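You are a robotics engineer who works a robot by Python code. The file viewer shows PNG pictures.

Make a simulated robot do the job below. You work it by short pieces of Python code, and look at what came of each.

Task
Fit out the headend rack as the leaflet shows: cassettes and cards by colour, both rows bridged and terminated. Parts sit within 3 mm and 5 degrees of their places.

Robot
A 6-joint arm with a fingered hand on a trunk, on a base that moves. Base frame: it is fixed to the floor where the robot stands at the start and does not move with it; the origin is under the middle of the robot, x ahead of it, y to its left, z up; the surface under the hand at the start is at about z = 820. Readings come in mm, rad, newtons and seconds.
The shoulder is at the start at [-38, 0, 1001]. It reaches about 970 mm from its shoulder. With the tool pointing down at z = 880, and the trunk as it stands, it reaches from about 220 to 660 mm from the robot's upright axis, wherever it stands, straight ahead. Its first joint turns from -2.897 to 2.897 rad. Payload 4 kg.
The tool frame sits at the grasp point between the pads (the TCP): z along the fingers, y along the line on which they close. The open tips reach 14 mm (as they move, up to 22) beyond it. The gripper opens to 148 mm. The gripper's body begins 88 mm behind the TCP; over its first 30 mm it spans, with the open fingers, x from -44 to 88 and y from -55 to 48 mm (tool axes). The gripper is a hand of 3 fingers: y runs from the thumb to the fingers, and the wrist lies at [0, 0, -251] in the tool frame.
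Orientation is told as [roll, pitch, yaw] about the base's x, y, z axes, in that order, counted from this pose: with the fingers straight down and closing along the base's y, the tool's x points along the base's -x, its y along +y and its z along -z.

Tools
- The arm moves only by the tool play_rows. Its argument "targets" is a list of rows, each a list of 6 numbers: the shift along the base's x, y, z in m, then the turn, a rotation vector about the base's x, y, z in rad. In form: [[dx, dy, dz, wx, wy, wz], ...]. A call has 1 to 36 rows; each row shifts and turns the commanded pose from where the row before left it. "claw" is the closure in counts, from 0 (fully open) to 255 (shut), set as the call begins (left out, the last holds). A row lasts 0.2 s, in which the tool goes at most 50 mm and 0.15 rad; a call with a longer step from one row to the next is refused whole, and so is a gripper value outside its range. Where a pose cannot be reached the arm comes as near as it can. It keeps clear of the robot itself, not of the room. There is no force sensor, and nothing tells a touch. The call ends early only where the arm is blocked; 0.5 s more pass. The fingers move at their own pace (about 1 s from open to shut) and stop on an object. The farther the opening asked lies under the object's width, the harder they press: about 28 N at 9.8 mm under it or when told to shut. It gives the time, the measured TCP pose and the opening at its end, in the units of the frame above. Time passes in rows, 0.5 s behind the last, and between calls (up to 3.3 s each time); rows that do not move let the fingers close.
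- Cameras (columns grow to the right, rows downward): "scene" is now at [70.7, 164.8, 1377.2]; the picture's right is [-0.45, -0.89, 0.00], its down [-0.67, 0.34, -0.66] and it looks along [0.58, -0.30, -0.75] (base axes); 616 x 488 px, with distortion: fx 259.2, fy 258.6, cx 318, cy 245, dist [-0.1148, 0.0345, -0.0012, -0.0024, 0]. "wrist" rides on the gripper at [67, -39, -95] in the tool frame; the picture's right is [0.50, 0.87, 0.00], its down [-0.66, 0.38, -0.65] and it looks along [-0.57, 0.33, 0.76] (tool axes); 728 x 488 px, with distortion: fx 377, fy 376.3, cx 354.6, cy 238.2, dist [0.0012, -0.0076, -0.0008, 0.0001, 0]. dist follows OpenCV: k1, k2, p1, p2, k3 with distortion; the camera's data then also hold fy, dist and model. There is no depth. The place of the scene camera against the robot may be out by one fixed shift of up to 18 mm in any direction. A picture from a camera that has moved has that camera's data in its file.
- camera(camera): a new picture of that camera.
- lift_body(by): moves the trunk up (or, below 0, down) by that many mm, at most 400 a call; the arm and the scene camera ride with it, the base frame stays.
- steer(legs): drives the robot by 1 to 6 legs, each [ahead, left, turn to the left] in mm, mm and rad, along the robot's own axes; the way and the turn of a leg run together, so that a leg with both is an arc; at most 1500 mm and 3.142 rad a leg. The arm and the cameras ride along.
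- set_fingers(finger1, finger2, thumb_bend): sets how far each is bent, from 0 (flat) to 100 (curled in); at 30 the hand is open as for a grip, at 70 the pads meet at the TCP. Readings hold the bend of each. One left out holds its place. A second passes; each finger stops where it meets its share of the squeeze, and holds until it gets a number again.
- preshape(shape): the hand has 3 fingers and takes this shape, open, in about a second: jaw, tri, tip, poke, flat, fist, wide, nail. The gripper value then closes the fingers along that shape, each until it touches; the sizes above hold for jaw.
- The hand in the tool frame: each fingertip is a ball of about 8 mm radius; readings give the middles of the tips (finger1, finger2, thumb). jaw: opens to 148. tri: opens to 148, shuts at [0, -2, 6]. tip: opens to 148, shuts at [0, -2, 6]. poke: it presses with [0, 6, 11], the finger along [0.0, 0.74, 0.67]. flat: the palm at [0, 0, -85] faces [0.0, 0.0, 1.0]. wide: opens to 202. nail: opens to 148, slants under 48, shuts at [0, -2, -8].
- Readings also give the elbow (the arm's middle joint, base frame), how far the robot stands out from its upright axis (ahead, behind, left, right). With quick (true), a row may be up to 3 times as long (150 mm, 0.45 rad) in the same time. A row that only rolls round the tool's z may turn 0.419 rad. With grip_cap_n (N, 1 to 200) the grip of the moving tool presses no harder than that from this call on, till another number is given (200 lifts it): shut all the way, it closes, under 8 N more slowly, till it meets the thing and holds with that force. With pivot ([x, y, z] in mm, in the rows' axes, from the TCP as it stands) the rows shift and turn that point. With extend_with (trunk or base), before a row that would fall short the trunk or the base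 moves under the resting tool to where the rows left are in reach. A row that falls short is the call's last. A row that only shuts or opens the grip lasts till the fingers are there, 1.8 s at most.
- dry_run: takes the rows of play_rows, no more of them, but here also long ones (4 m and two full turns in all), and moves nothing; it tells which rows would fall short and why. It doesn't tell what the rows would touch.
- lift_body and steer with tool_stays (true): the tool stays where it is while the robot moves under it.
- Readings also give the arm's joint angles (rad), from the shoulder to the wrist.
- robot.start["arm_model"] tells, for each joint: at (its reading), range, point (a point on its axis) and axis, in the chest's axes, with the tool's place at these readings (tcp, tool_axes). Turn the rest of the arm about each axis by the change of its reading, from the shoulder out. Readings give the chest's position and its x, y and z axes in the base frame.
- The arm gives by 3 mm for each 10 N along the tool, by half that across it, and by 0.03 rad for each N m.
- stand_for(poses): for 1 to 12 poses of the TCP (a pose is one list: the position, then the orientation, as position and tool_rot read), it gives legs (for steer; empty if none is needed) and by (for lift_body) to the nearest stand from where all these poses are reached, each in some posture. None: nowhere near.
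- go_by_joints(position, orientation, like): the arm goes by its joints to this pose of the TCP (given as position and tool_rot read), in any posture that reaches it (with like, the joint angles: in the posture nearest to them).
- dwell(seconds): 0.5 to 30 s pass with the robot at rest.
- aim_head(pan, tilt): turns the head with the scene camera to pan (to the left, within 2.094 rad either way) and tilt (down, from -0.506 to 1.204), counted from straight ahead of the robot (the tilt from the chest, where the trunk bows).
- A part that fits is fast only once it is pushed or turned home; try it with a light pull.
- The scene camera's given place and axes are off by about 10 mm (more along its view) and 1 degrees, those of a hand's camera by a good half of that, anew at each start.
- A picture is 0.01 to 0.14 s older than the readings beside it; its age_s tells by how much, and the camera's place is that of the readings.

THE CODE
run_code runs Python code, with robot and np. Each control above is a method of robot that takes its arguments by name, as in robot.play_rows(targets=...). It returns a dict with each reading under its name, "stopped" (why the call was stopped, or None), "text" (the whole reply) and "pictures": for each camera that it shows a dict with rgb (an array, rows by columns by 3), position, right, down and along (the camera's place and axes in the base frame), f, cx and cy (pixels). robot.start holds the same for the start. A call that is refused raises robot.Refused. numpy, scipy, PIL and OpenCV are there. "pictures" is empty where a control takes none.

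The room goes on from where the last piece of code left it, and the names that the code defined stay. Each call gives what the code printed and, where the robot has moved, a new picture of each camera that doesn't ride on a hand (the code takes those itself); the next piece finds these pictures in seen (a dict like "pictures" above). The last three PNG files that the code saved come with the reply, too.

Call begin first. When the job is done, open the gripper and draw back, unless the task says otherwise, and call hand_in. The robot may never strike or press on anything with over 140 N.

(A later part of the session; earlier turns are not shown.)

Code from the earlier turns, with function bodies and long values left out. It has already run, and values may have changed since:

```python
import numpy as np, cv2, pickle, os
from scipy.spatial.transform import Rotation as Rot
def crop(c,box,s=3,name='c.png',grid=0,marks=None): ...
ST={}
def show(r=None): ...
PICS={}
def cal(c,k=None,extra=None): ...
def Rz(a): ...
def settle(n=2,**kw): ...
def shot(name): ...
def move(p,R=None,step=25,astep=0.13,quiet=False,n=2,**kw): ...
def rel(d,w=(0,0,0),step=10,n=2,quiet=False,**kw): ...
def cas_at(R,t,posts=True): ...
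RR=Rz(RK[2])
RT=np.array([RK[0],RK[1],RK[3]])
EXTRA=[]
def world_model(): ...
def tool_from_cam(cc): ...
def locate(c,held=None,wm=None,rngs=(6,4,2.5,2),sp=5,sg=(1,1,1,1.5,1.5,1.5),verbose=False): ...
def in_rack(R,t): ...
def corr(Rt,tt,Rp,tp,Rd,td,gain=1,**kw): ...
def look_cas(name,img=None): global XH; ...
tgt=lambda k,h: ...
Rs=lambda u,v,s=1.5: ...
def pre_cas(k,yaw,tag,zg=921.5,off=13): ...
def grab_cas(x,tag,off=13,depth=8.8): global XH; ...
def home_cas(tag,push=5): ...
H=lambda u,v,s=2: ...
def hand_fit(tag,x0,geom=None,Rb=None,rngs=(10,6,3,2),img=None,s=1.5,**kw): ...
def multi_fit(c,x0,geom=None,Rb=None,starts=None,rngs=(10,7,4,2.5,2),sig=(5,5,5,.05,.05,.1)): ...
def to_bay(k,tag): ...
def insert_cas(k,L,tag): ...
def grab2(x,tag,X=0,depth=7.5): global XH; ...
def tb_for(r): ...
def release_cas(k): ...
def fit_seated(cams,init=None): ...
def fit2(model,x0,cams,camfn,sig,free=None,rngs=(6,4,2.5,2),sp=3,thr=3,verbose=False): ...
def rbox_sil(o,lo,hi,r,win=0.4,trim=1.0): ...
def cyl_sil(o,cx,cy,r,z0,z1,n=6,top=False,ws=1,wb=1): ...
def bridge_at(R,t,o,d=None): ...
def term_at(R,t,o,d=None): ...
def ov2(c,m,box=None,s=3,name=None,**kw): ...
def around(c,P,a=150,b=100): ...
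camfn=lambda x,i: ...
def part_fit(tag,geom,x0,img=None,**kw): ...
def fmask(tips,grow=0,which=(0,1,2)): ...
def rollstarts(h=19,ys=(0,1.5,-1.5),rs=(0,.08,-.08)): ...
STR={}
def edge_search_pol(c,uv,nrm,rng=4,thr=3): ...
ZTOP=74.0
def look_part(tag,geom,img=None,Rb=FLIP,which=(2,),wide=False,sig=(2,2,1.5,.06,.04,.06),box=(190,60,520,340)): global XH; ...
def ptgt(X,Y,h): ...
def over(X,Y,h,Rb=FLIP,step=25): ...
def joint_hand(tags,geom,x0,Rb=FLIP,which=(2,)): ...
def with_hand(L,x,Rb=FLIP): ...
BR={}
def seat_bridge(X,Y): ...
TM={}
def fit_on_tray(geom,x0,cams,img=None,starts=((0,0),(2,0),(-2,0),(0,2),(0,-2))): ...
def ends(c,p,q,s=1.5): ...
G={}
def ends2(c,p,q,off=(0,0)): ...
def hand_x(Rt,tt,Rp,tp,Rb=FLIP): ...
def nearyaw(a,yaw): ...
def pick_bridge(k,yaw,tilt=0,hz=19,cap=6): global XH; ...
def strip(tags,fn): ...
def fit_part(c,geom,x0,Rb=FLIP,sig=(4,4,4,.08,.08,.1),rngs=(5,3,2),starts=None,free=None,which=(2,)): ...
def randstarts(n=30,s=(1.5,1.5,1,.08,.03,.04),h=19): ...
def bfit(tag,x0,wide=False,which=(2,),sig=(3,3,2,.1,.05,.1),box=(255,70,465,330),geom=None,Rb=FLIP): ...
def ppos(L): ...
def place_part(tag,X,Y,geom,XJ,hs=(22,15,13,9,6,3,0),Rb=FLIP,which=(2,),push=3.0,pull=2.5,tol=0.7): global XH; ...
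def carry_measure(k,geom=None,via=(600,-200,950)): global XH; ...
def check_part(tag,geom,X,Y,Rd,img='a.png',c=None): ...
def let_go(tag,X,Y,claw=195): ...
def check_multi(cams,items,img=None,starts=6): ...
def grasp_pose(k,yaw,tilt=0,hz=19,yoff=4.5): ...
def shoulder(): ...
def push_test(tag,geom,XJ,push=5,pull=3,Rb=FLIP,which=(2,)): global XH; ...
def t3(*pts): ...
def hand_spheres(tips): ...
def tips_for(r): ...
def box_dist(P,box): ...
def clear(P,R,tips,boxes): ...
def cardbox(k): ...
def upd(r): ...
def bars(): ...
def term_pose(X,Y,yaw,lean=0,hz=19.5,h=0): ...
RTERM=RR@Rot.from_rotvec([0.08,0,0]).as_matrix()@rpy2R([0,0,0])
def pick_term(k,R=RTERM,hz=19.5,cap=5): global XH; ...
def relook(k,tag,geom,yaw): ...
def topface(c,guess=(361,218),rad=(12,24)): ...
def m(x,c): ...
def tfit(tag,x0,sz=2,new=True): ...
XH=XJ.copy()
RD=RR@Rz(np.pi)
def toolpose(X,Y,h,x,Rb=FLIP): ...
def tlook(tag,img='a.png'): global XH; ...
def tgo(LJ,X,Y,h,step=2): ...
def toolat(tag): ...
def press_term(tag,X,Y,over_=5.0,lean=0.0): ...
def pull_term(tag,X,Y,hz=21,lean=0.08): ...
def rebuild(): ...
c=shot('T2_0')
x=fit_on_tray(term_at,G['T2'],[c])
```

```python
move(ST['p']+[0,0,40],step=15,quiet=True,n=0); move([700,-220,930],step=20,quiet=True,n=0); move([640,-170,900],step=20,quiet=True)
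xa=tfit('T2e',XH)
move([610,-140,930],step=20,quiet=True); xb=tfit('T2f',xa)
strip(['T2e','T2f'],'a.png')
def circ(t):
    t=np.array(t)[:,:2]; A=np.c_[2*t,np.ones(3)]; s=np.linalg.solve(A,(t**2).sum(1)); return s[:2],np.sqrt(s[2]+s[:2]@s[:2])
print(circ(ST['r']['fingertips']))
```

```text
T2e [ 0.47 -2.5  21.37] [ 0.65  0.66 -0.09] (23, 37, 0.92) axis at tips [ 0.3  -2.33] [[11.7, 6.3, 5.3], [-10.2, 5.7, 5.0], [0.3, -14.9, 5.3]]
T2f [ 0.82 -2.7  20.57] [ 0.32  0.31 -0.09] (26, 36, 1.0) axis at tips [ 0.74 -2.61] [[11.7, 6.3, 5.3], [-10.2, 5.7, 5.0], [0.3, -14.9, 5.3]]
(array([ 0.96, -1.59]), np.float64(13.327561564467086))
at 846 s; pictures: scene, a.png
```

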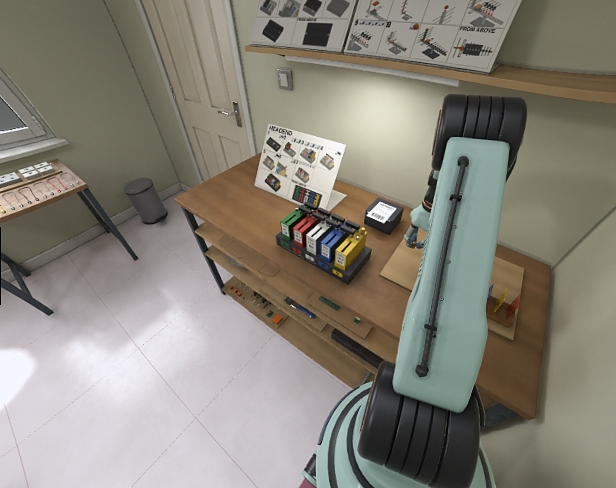

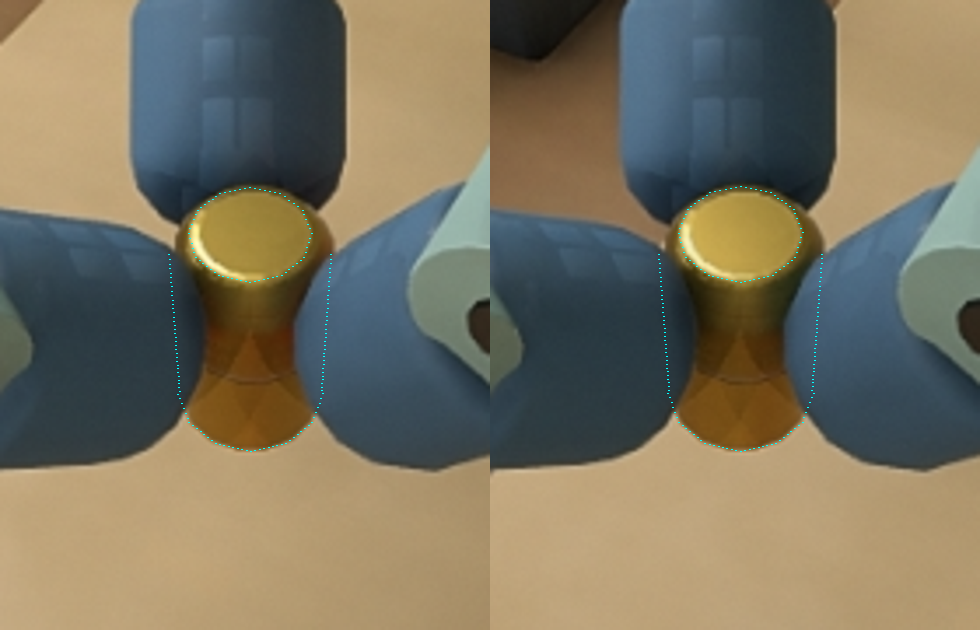

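```python
XJ=np.array([0.55,-2.55,21.2,np.radians(0.5),np.radians(0.5),0]); XH=XJ.copy()
RD0=RR@Rz(np.pi)
for lean in (0,0.04):
    RD=RR@Rot.from_rotvec([lean,0,0]).as_matrix()@Rz(np.pi)
    for h in (10,8,6,4):
        P,R=toolpose(16,-127,h,XJ); bx=bars()+[(R_,t_,(-6,-6,0),(6,6,24)) for R_,t_ in TM.values()]
        cl=clear(P,R,np.array(ST['r']['fingertips']),bx); cl2=clear(P,R,np.array(tips_for(16.5)),bx); print(lean,h,cl[2],cl[7],cl[8],'|',cl2[2],cl2[7],cl2[8])
RD=RR@Rot.from_rotvec([0.03,0,0]).as_matrix()@Rz(np.pi)
move([580,-100,1012],step=25,quiet=True)
P,R=toolpose(16,-127,45,XJ); move(P,R,step=20)
L,LJ=tlook('T2_45')
tgo(LJ,16,-127,22,6); L,LJ=tlook('T2_22')
tgo(LJ,16,-127,16); L,LJ=tlook('T2_16')
tgo(LJ,16,-127,13.5); L,LJ=tlook('T2_13')
```

```text
0 10 4.3 -0.4 5.8 | 0.7 0.3 3.2
0 8 2.7 -0.8 4.6 | -0.8 0.1 2.4
0 6 1.2 -0.8 3.5 | -2.2 0.1 1.5
0 4 -0.3 -0.8 2.5 | -3.6 0.1 0.9
0.04 10 4.9 0.3 5.8 | 1.3 0.8 3.1
0.04 8 3.4 -0.1 4.6 | -0.1 0.5 2.2
0.04 6 1.9 -0.2 3.3 | -1.6 0.5 1.1
0.04 4 0.4 -0.2 2.3 | -2.9 0.5 0.4
t 849.6 p [473.2, -4.8, 1008.3] rot [0.036, -0.008, 0.172] w 14.7 bend [68.0, 69.0, 65.0] q [0.935, 0.543, 0.0, 1.641, 0.133, 0.88, -1.047]
Traceback (most recent call last):
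  File "code122", line 4, in tlook
    XH=XJ.copy(); L=look_part(tag,term_at,img,which=(0,2),sig=TS); LJ=with_hand(L,XJ); print('     by XJ',ppos(LJ)); return L,LJ
                    ~~~~~~~~~^^^^^^^^^^^^^^^^^^^^^^^^^^^^^^^^^^^^
  File "code83", line 8, in look_part
    x,mm,hc=fit_part(c,geom,XH,Rb=Rb,sig=sig,starts=st,which=which); XH=x; q=fit_part.q
            ~~~~~~~~^^^^^^^^^^^^^^^^^^^^^^^^^^^^^^^^^^^^^^^^^^^^^^^
  File "code92", line 7, in fit_part
    x=fit2(m,np.array(x0,float)+d,[c],lambda x,i:hc,sig,rngs=rngs,free=free)
  File "code92", line 5, in m
    R,t=T6(x); return geom(R@Rb,t,cam['position'])
                      ~~~~^^^^^^^^^^^^^^^^^^^^^^^^
TypeError: circ() takes 1 positional argument but 5 were given
at 850 s; pictures: scene
```

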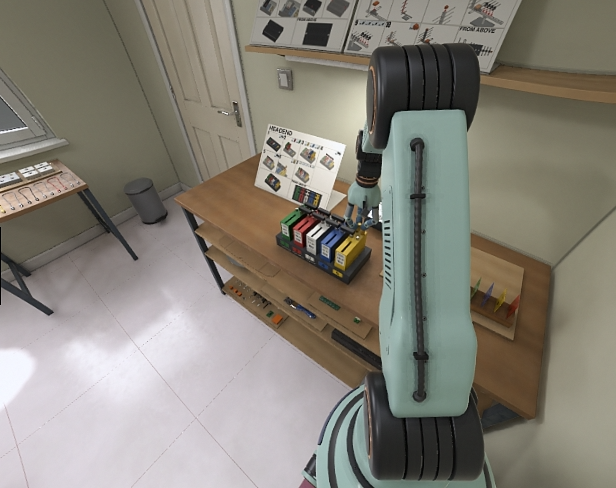

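```python
import dis,types,linecache
circum=circ
users=[n for n,f in globals().items() if isinstance(f,types.FunctionType) and ('circ' in f.__code__.co_names or any('circ' in getattr(k,'co_names',()) for k in f.__code__.co_consts))]
print(users)
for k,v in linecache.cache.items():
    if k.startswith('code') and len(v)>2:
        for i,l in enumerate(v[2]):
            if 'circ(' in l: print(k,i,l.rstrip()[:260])
def calls(f):
    ins=list(dis.get_instructions(f))
    for i,x in enumerate(ins):
        if x.argval=='circ': print(f.__name__,' '.join(str(y.argrepr or y.opname) for y in ins[max(0,i-4):i+40])); print()
for n in users: calls(globals()[n])
```

```text
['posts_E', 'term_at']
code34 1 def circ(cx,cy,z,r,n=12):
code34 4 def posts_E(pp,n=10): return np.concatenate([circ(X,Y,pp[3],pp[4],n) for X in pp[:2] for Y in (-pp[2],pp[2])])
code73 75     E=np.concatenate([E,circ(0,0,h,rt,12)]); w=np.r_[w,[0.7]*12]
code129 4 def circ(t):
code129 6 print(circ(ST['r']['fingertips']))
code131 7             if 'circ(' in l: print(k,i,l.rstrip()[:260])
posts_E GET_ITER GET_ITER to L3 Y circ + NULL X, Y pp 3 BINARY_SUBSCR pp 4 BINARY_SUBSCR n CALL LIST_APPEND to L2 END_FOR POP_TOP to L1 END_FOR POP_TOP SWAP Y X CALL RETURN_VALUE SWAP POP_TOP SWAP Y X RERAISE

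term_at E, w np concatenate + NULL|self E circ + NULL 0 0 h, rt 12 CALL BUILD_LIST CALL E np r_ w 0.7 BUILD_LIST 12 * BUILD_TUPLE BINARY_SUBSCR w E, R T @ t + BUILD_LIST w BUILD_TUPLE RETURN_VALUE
at 850 s; pictures: none, as the robot has not moved
```

```python
src=''.join(linecache.cache['code34'][2][1:4]); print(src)
exec(src)
L,LJ=tlook('T2_45')
tgo(LJ,16,-127,22,6); L,LJ=tlook('T2_22')
tgo(LJ,16,-127,16); L,LJ=tlook('T2_16')
tgo(LJ,16,-127,13.5); L,LJ=tlook('T2_13')
```

```text
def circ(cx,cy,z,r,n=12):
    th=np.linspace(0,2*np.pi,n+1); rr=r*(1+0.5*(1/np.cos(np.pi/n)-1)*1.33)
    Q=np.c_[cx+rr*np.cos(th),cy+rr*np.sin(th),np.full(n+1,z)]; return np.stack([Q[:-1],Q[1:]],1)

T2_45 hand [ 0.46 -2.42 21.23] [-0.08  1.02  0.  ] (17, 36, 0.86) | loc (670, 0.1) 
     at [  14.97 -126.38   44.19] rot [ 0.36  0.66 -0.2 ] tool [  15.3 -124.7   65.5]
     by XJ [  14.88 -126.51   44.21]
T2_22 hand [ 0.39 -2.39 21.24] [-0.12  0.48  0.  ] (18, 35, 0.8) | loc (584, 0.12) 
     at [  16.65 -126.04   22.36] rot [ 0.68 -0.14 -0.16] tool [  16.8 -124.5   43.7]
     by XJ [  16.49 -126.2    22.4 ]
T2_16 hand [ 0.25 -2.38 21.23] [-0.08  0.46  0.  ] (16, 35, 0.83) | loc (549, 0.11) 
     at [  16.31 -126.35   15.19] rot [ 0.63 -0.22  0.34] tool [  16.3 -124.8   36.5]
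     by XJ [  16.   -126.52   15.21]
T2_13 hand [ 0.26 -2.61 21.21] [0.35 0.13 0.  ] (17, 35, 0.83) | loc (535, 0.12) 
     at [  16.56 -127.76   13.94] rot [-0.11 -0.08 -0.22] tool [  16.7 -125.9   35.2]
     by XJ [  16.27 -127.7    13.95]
at 853 s; pictures: scene, a.png
```

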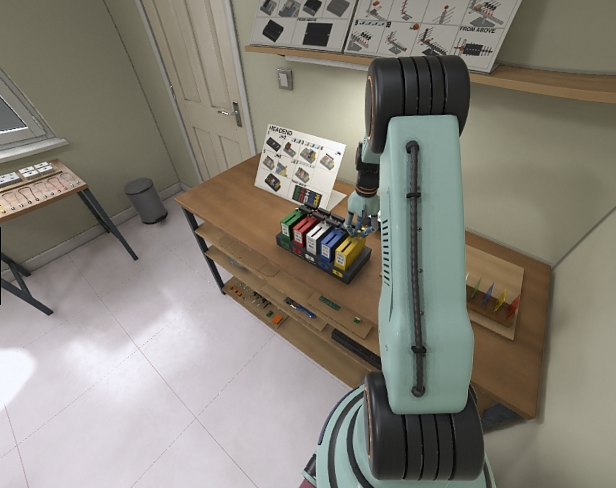

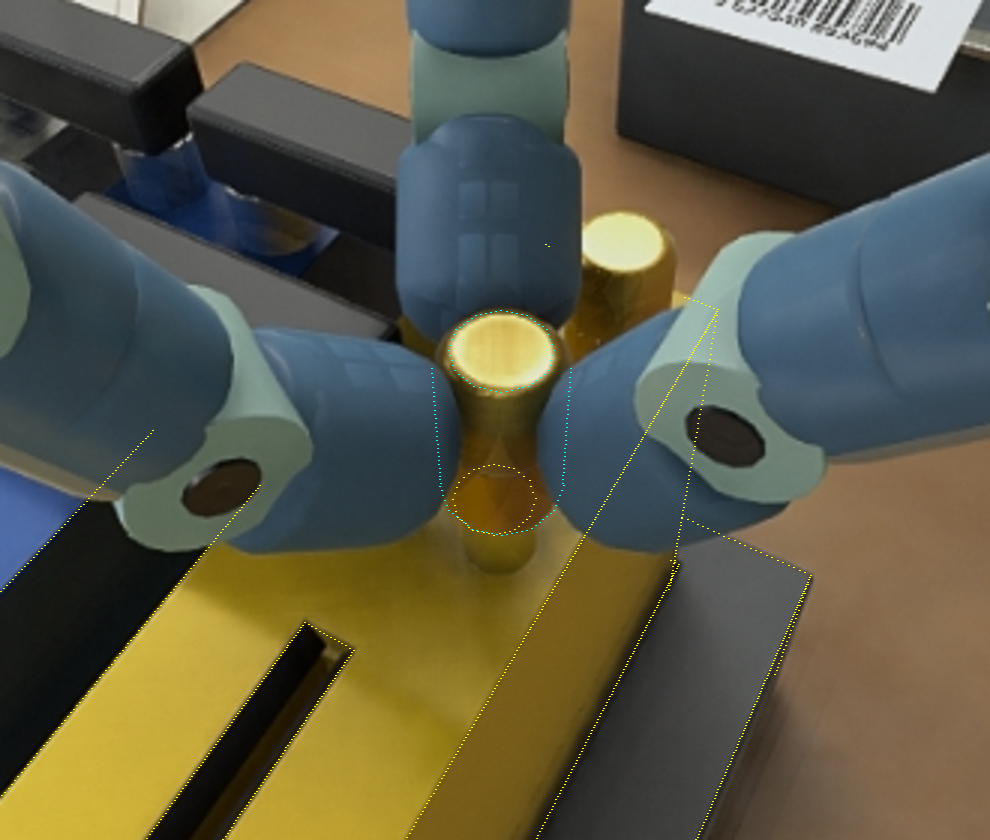

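```python
for h in (11,9,7):
    tgo(LJ,16,-127.1,h); L,LJ=tlook('T2_h%d'%h)
    if ppos(L)[2]>h+1.8 or np.linalg.norm(XH[:3]-XJ[:3])>1.8: print('stall'); break
show()
```

```text
T2_h11 hand [ 0.17 -2.91 21.21] [ 0.96 -0.25 -0.  ] (17, 35, 0.83) | loc (527, 0.13) 
     at [  16.55 -126.91   10.79] rot [-0.37 -0.85 -0.22] tool [  16.5 -124.9   32.1]
     by XJ [  16.17 -126.56   10.8 ]
T2_h9 hand [ 0.11 -2.84 21.2 ] [ 0.92 -0.17 -0.  ] (16, 34, 0.79) | loc (526, 0.13) 
     at [  16.52 -126.99    9.88] rot [-0.37 -0.88  0.3 ] tool [  16.4 -125.    31.2]
     by XJ [  16.08 -126.7     9.89]
T2_h7 hand [ 0.22 -2.48 21.22] [ 0.13 -0.06 -0.  ] (19, 35, 0.89) | loc (518, 0.14) 
     at [  15.24 -127.26    7.31] rot [ 0.48 -0.28 -0.02] tool [  15.4 -125.6   28.6]
     by XJ [  14.91 -127.33    7.33]
t 855.4 p [471.8, -6.7, 971.7] rot [0.044, -0.004, 0.172] w 14.7 bend [68.0, 69.0, 65.0] q [0.935, 0.597, 0.0, 1.669, 0.152, 0.798, -1.07]
at 855 s; pictures: scene, a.png
```

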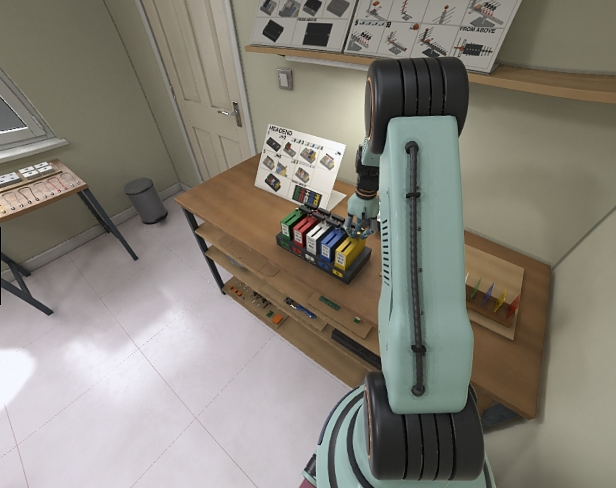

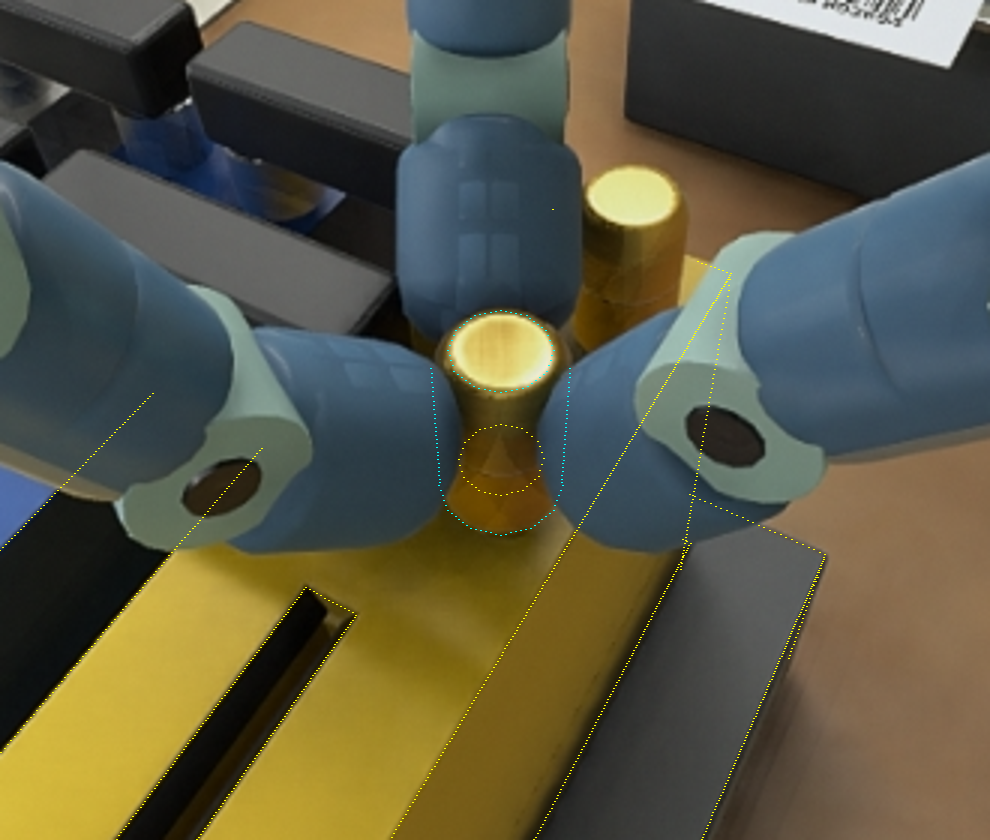

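```python
RD=RD0
settle(3,claw=227); print(ST['r']['fingertips'])
c=shot('T2_rel'); 
rel(RR@[0,-1.2,1.5],step=2,quiet=True); rel([0,0,6],step=2,quiet=True); rel([0,0,14],step=5,quiet=True); settle(3,claw=170)
c2=shot('T2_up')
check_multi([c2],[(term_at,16,-127,RD)],('a.png',0))
crop(c,(250,100,480,330),4,None).rotate(180).save('b.png')
```

```text
[[12.3, 6.3, 6.0], [-12.3, 5.9, 5.3], [0.3, -15.7, 4.6]]
(16, -127) off [0.64 0.25 0.03] deg [ 0.1   0.35 -0.17] (54, 0.89)
at 861 s; pictures: scene, a.png, b.png
```

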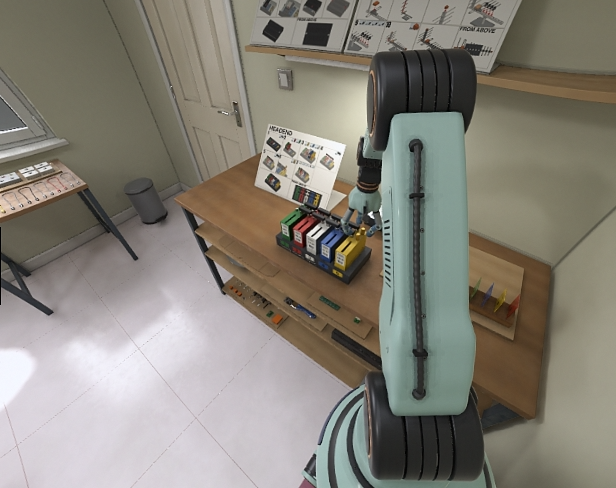

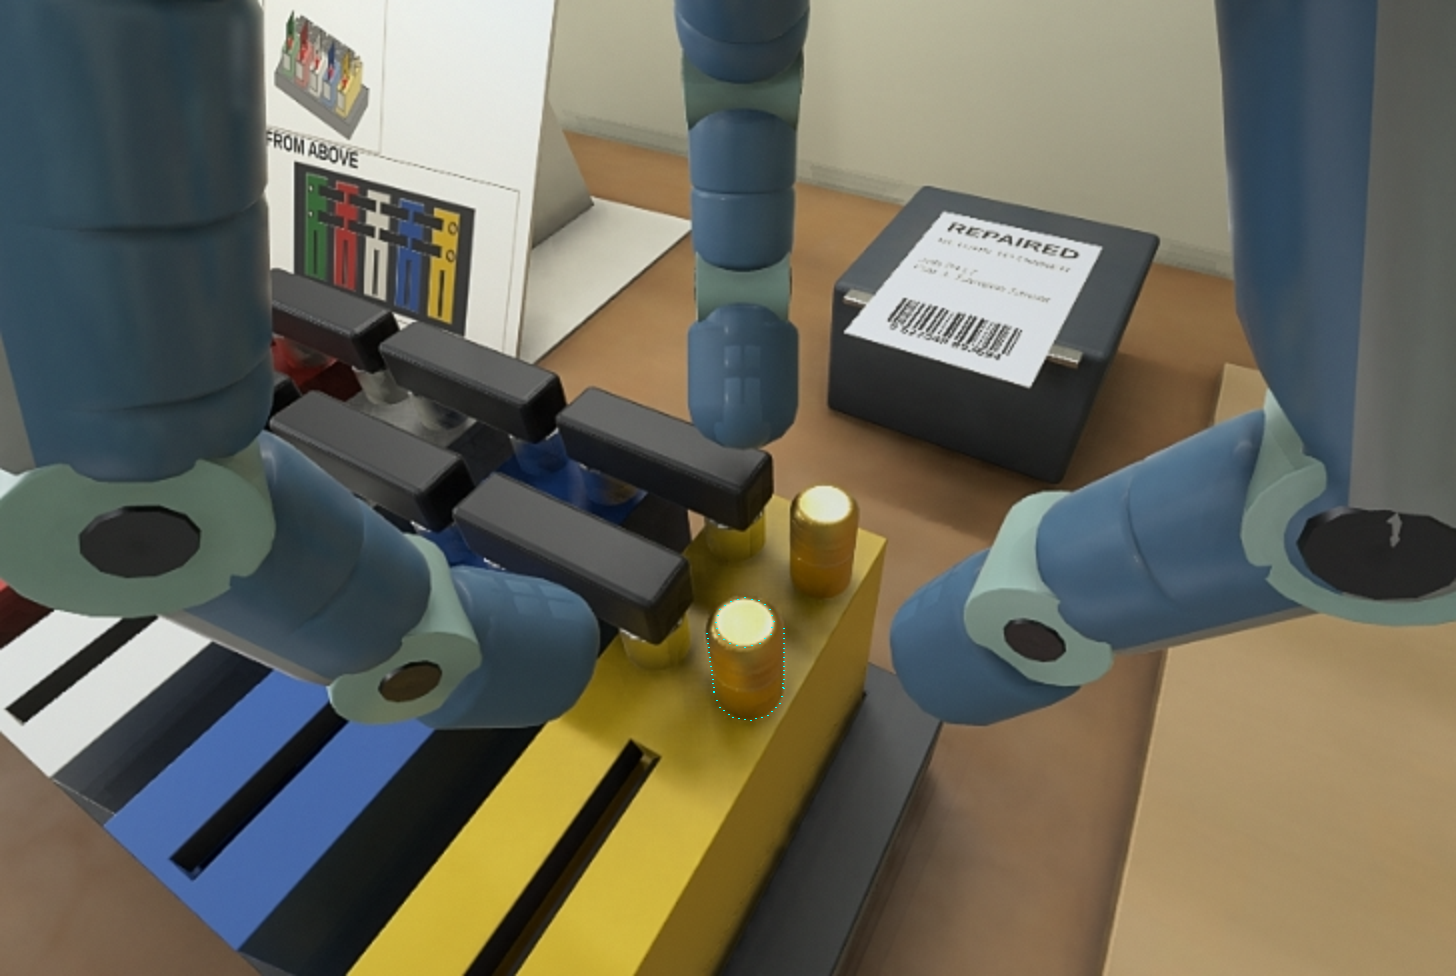

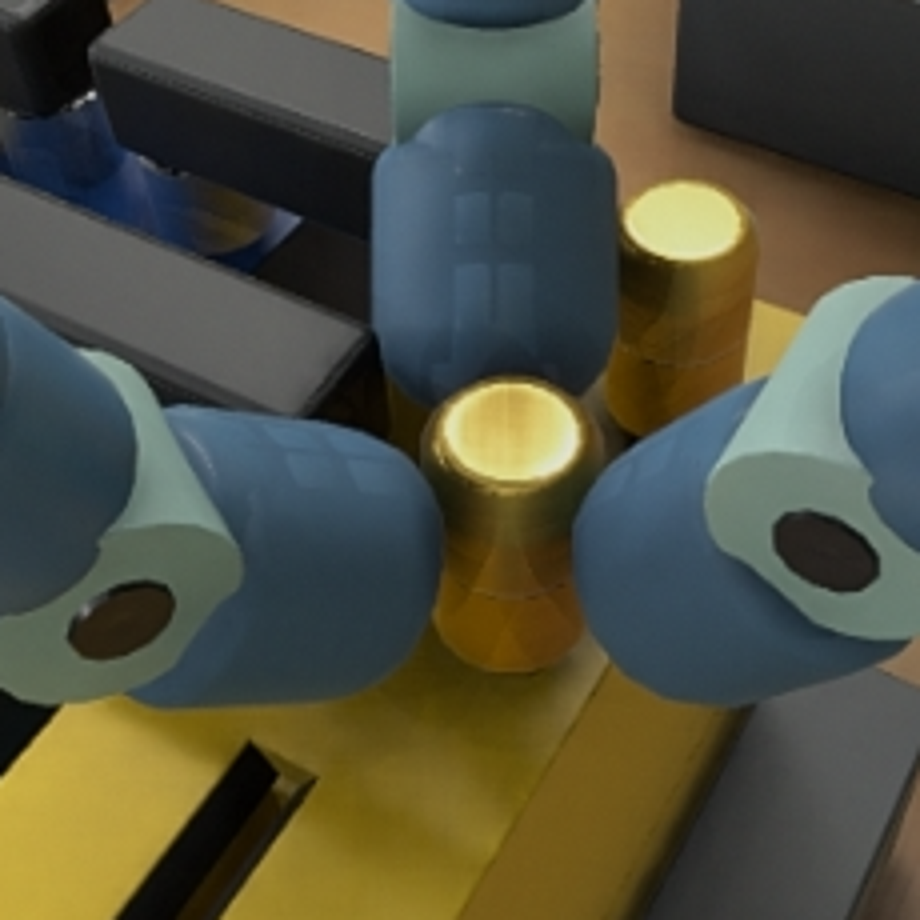

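```python
TM[(16,-127)]=(RD,RT+RR@[16.1,-126.9,ZTOP]); rebuild()
settle(6,claw=255,grip_cap_n=25)
press_term('T2',16.2,-127)
pull_term('T2',15.8,-127,hz=20.5)
```

```text
tips [[ 3.3  3.8  5.9]
 [-5.7  4.1  6.1]
 [-0.7 -4.7  6.3]]
42 [  16.3  -126.7    42.74]
35 [  15.6  -126.79   34.23]
cmd 32.6 [  16.82 -126.61   32.8 ] tips [[3.3, 3.8, 5.9], [-5.7, 4.1, 6.1], [-0.7, -4.7, 6.3]]
cmd 31.0 [  16.78 -126.81   32.56] tips [[4.1, 4.1, 5.6], [-5.7, 4.1, 6.1], [-0.7, -4.7, 6.3]]
cmd 29.4 [  16.58 -126.62   32.25] tips [[3.8, 4.4, 5.8], [-5.7, 4.1, 6.1], [0.5, -4.7, 5.8]]
cmd 27.8 [  16.25 -126.94   32.12] tips [[3.9, 4.9, 6.5], [-5.7, 4.1, 6.1], [0.6, -4.3, 5.9]]
12 [  16.6  -128.54   37.74] [-0.8   0.76  0.74]
0 [  15.9  -128.32   26.81] [-0.1   0.54 -0.33]
grip [  16.38 -127.57   25.38] [[12.5, 6.5, 5.9], [-10.8, 6.3, 5.9], [-0.5, -12.0, 4.5]]
pull [  17.06 -128.22   29.94] [[12.5, 6.5, 5.9], [-10.8, 6.3, 5.9], [-0.5, -12.0, 4.5]]
(15.8, -127) off [0.78 0.32 0.47] deg [ 0.2   0.34 -0.52] (54, 0.89)
at 885 s; pictures: scene, a.png, b.png
```

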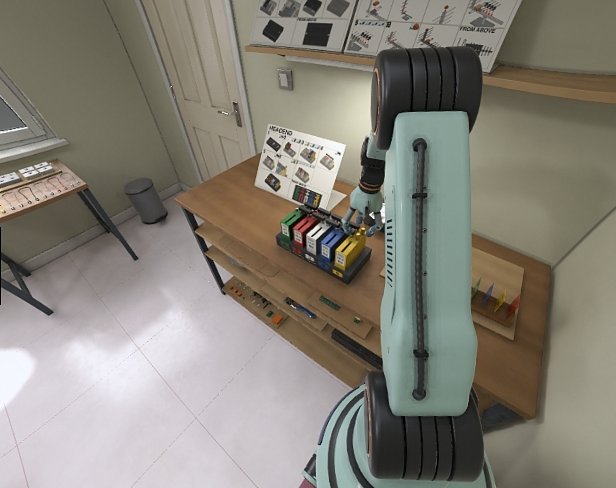

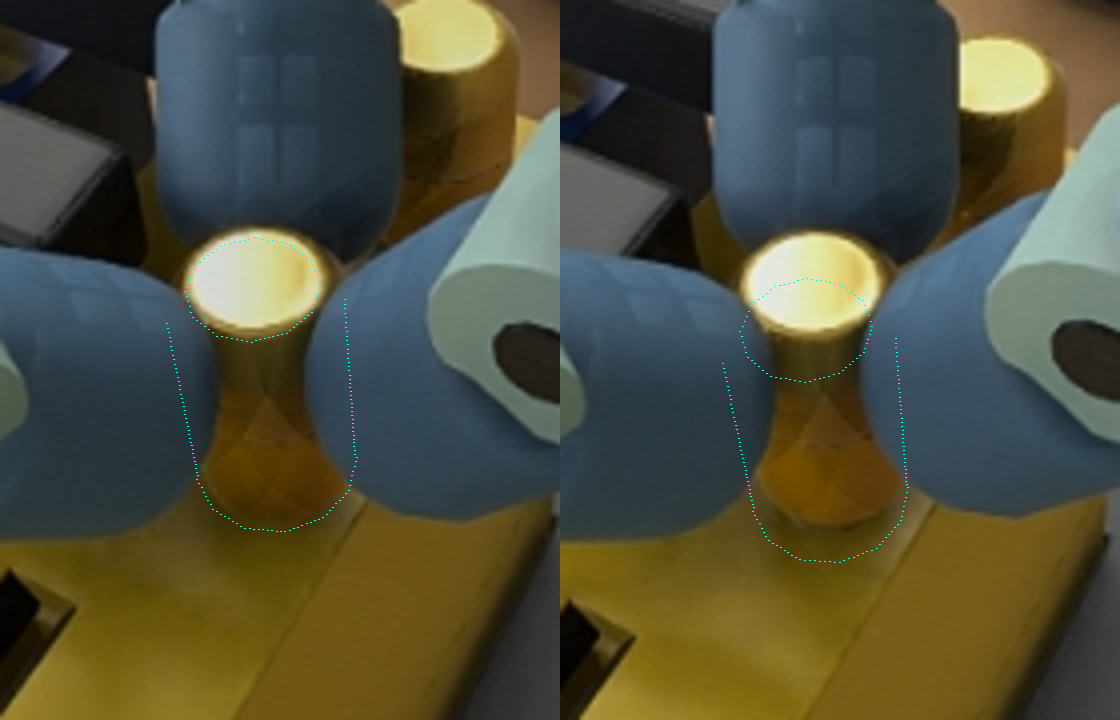

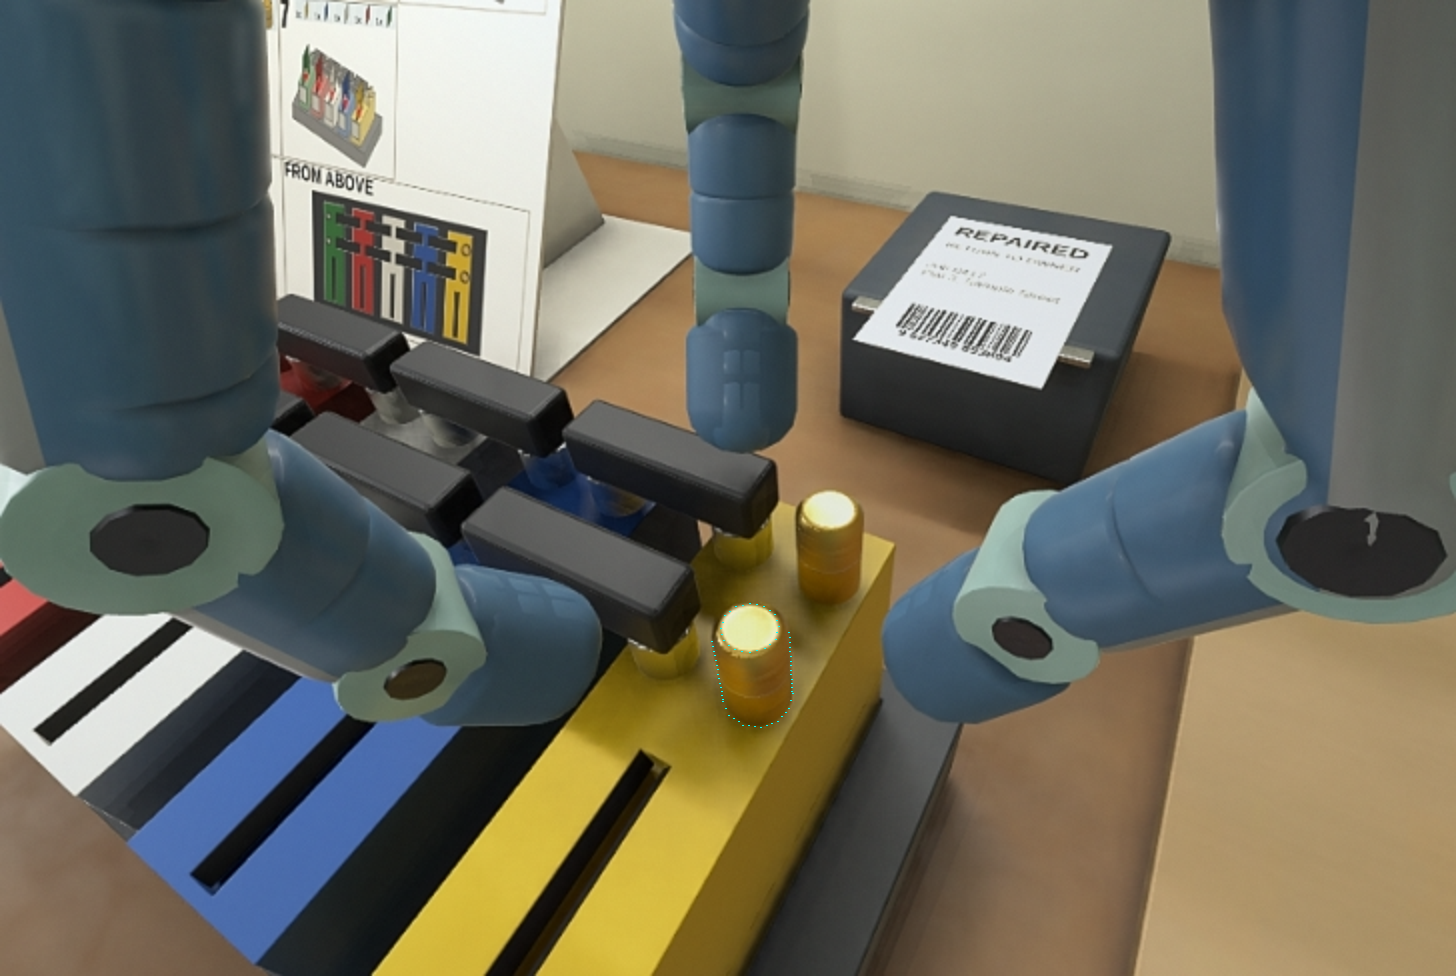

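```python
def term_h(tag,X,Y):
    c=dict(PICS[tag]); cc=locate(c)[0]; c['mask']=fmask(c['tips'],0,(0,2)); best=None
    m=lambda x,cam: term_at(RR@Rot.from_rotvec([x[3],x[4],0]).as_matrix(),RT+RR@[X+x[0],Y+x[1],ZTOP+x[2]],cam['position'])
    for h in np.arange(-1,7,.7):
        x=fit2(m,np.array([0,0,h,0,0.]),[c],lambda x,i:cc,(.15,.15,3,.005,.005),rngs=(3,2))
        if not len(fit2.d): continue
        sc=(fit2.obs[0][4]*np.exp(-(fit2.d/0.7)**2)).sum()
        if best is None or sc>best[0]: best=(sc,x,fit2.q)
    STR[tag]=ov2(cc,term_at(RD,RT+RR@[X,Y,ZTOP],cc['position']),(295,110,415,270),3)
    return round(best[1][2],2),best[2]
for t,X in (('T1q0',48.4),('T1q1',48.4),('T2q0',16.4),('T2q1',16.4),('T2_up',16.4),('T2_up2',16.4),('T1_up',48.4),('T1_up2',48.4)): print(t,term_h(t,X,-126.9))
def grip_test(tag,X,Y,hz=20,lean=0.08,pulls=(1.5,)):
    settle(4,claw=190); settle(3,claw=222)
    Rt,tt,a=toolat(tag+'q')
    for h,st in ((12,5),(3,3),(0,2)):
        P,R=term_pose(X,Y-.2,0,lean,hz,h); rel(P-tt,Rot.from_matrix(R@Rt.T).as_rotvec(),step=st,quiet=True); Rt,tt,a=toolat(tag+'q')
    settle(3); Rt,tt,a=toolat(tag+'q'); print('open',a,RR.T@(P-tt),term_h(tag+'q',X+.2,Y+.1))
    settle(1,claw=255,grip_cap_n=5); settle(5)
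    Rt,tt,a0=toolat(tag+'q0'); print('grip',a0,term_h(tag+'q0',X+.2,Y+.1),ST['r']['fingertips']); tags=[tag+'q',tag+'q0']
    for i,p in enumerate(pulls):
        rel([0,0,p],step=1.5,quiet=True); t=tag+'q%d'%(i+1); Rt,tt,a1=toolat(t); print('pull',p,a1,term_h(t,X+.2,Y+.1),ST['r']['fingertips']); tags.append(t)
    strip(tags,'a.png')
    if len(pulls): rel([0,0,-sum(pulls)],step=1.5,quiet=True)
    settle(3,claw=226); rel([0,0,6],step=2,quiet=True); rel([0,0,18],step=5,quiet=True); settle(3,claw=170)
    shot(tag+'_up2'); print('after',term_h(tag+'_up2',X+.2,Y+.1))
grip_test('T2x',16.2,-127)
```

```text
T1q0 (np.float64(0.35), (34, 0.79))
T1q1 (np.float64(1.06), (25, 0.72))
T2q0 (np.float64(0.79), (31, 0.97))
T2q1 (np.float64(5.04), (28, 0.86))
T2_up (np.float64(0.66), (54, 0.93))
T2_up2 (np.float64(1.15), (52, 0.92))
T1_up (np.float64(-0.31), (54, 0.98))
T1_up2 (np.float64(0.59), (54, 1.0))
open [  15.89 -128.71   27.14] [ 0.31  1.03 -1.16] (np.float64(0.93), (51, 0.9))
grip [  16.39 -127.58   25.94] (np.float64(1.26), (29, 0.66)) [[11.1, 6.0, 6.1], [-10.6, 6.6, 5.4], [0.0, -12.7, 6.2]]
pull 1.5 [  16.24 -127.58   26.96] (np.float64(2.26), (23, 0.87)) [[11.1, 6.0, 6.1], [-10.6, 6.6, 5.4], [0.0, -12.7, 6.2]]
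after (np.float64(0.83), (53, 0.87))
at 902 s; pictures: scene, a.png
```

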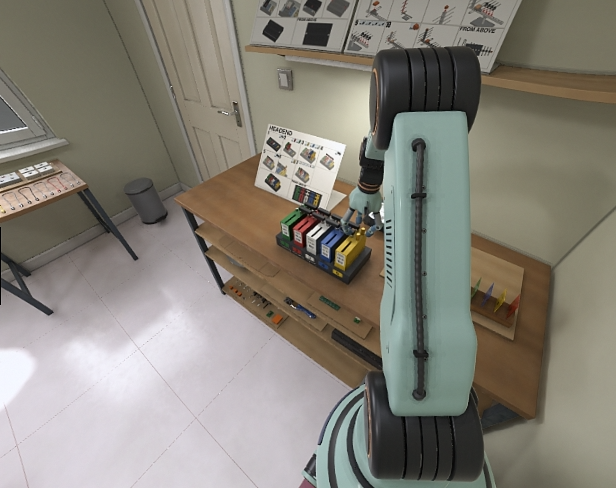

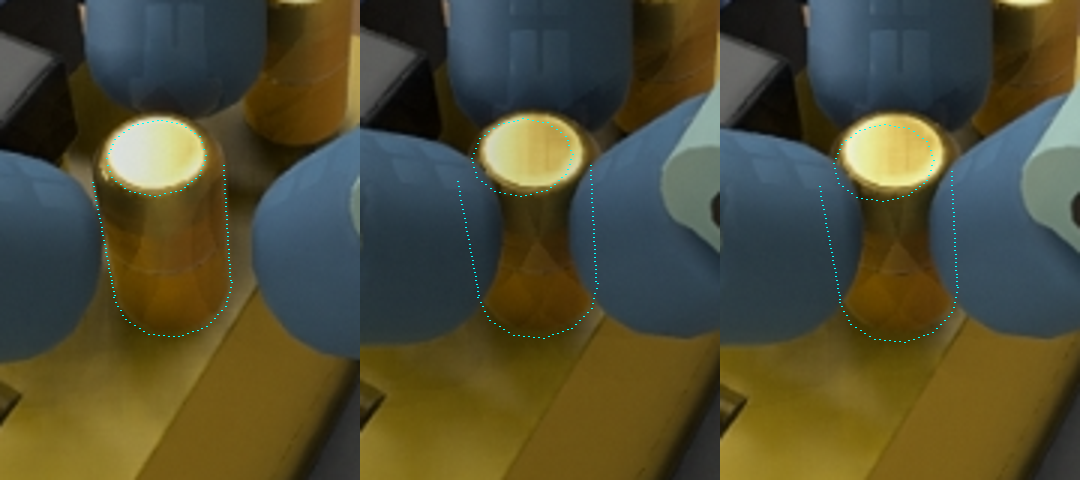

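```python
settle(6,claw=255,grip_cap_n=25)
press_term('T2',16.2,-126.9,over_=7.2)
settle(3,claw=170); shot('T2_pr'); print('after press',term_h('T2_pr',16.4,-126.9))
grip_test('T2y',16.2,-126.9,pulls=(1.5,))
```

```text
tips [[ 5.5  4.6  4.3]
 [-3.7  3.8  6.3]
 [ 0.  -5.9  6.4]]
42 [  16.32 -127.84   41.83]
35 [  17.01 -127.21   34.86]
cmd 33.3 [  16.51 -126.43   33.4 ] tips [[5.5, 4.6, 4.3], [-3.7, 3.8, 6.3], [0.0, -5.9, 6.4]]
cmd 31.7 [  16.86 -126.51   32.33] tips [[5.8, 3.9, 6.0], [-5.5, 3.7, 7.5], [0.0, -5.1, 6.7]]
cmd 30.1 [  16.51 -126.78   32.07] tips [[5.5, 4.1, 4.6], [-5.5, 5.2, 7.2], [0.2, -6.6, 6.6]]
cmd 28.5 [  16.66 -126.43   31.83] tips [[5.5, 4.1, 4.6], [-5.5, 5.2, 7.2], [-0.1, -4.7, 7.2]]
cmd 26.9 [  16.66 -126.08   31.46] tips [[5.5, 4.1, 4.6], [-5.0, 3.9, 8.0], [0.9, -6.1, 6.1]]
cmd 25.3 [  16.48 -126.55   31.13] tips [[5.5, 4.1, 4.6], [-5.0, 4.8, 7.6], [-0.2, -4.9, 6.0]]
cmd 23.7 [  16.44 -126.87   31.13] tips [[5.5, 4.1, 4.6], [-5.0, 4.8, 7.6], [-0.2, -4.9, 6.0]]
after press (np.float64(0.51), (54, 0.98))
open [  15.52 -128.37   27.68] [ 0.68  0.79 -1.7 ] (np.float64(0.69), (45, 0.8))
grip [  16.15 -127.58   26.07] (np.float64(0.64), (30, 0.93)) [[12.6, 6.8, 4.4], [-10.8, 6.1, 5.7], [0.1, -12.4, 5.3]]
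pull 1.5 [  16.13 -127.56   26.39] (np.float64(0.55), (35, 0.91)) [[12.6, 6.8, 4.4], [-10.8, 6.1, 5.7], [0.5, -13.7, 6.2]]
after (np.float64(0.53), (54, 1.0))
at 933 s; pictures: scene, b.png, a.png
```

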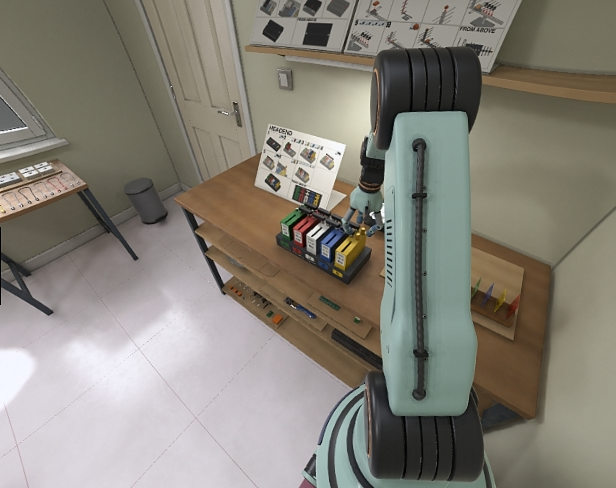

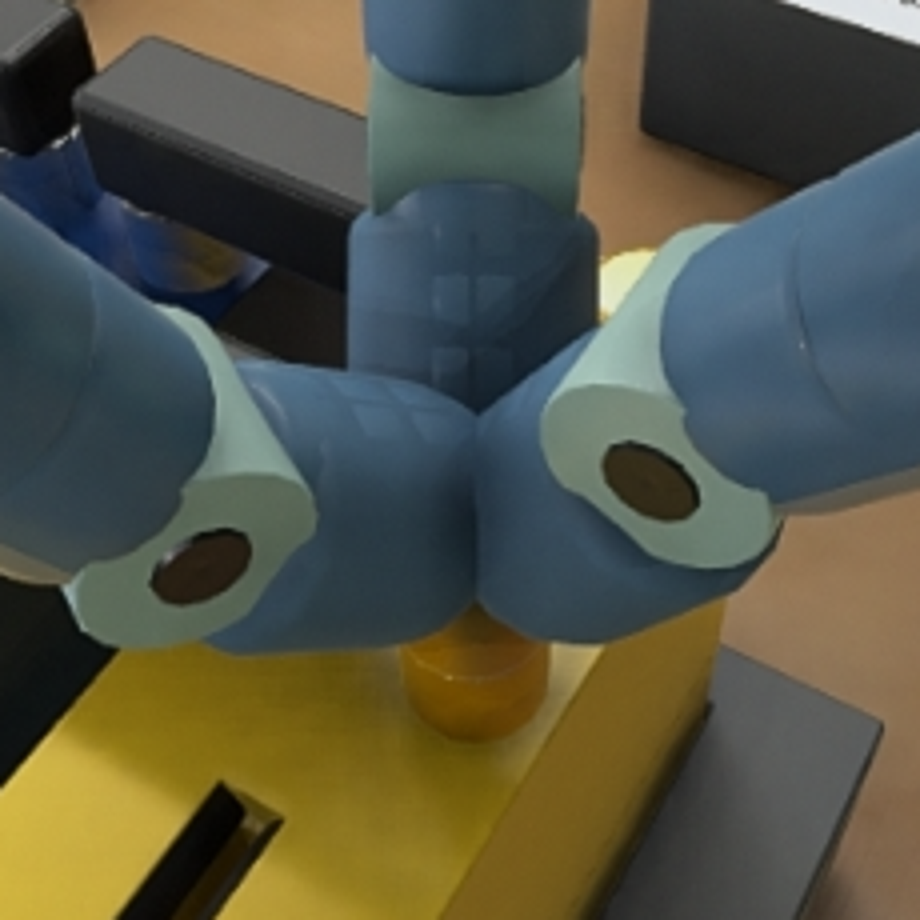

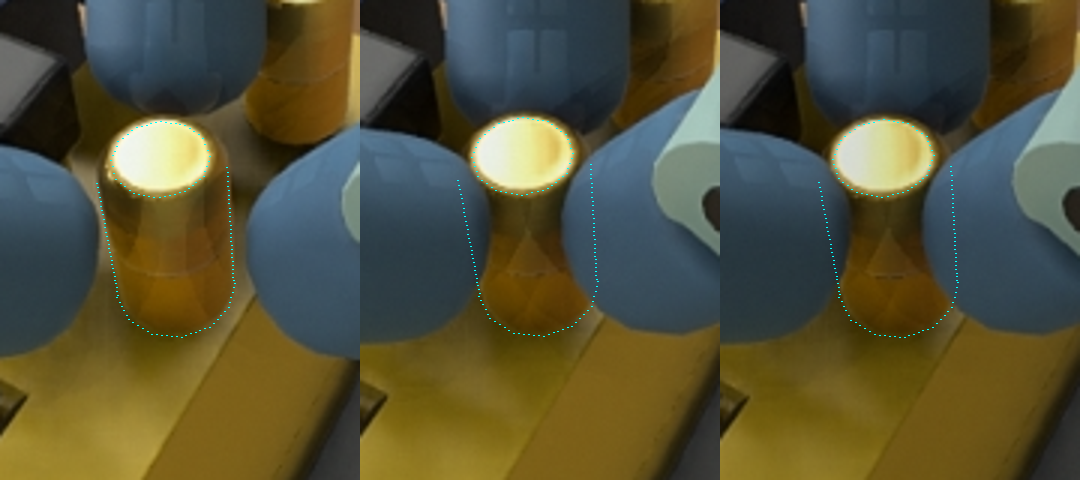

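```python
rel(RR@[32,0,0],step=16,quiet=True)
settle(6,claw=255,grip_cap_n=25)
press_term('T1',48.2,-126.9,over_=7.0)
settle(3,claw=170); shot('T1_pr'); print('after press',term_h('T1_pr',48.4,-126.9))
grip_test('T1y',48.2,-126.9,pulls=(1.5,))
```

```text
tips [[ 6.6  3.1  5.8]
 [-4.1  4.2  7.4]
 [-0.1 -4.1  5.9]]
42 [  48.68 -127.06   42.22]
35 [  48.1  -127.47   34.51]
cmd 32.9 [  47.61 -126.66   33.28] tips [[6.6, 3.1, 5.8], [-4.1, 4.2, 7.4], [-0.1, -4.1, 5.9]]
cmd 31.3 [  48.15 -126.34   32.05] tips [[6.1, 4.2, 6.5], [-4.6, 5.1, 7.0], [-0.1, -4.1, 5.9]]
cmd 29.7 [  48.13 -126.34   31.73] tips [[7.0, 3.8, 6.5], [-5.4, 4.7, 6.0], [0.2, -5.9, 7.2]]
cmd 28.1 [  48.02 -126.18   31.72] tips [[7.0, 3.8, 6.5], [-5.4, 4.7, 6.0], [0.2, -5.9, 7.2]]
cmd 26.5 [  47.89 -125.8    31.3 ] tips [[7.0, 3.8, 6.5], [-4.9, 3.6, 6.8], [0.2, -5.9, 7.2]]
cmd 24.9 [  47.86 -126.21   31.29] tips [[7.3, 4.5, 4.9], [-5.4, 4.5, 8.0], [0.2, -5.9, 7.2]]
after press (np.float64(0.39), (54, 0.98))
open [  49.32 -128.57   26.43] [-1.12  0.99 -0.45] (np.float64(-0.03), (52, 0.81))
grip [  48.86 -127.95   25.87] (np.float64(0.26), (29, 0.93)) [[11.3, 7.6, 6.0], [-11.5, 6.4, 6.1], [0.1, -11.8, 6.3]]
pull 1.5 [  48.74 -127.79   26.18] (np.float64(0.27), (27, 1.0)) [[11.3, 7.6, 6.0], [-10.3, 6.3, 5.1], [0.1, -11.8, 6.3]]
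after (np.float64(0.49), (56, 1.0))
at 966 s; pictures: scene, b.png, a.png
```

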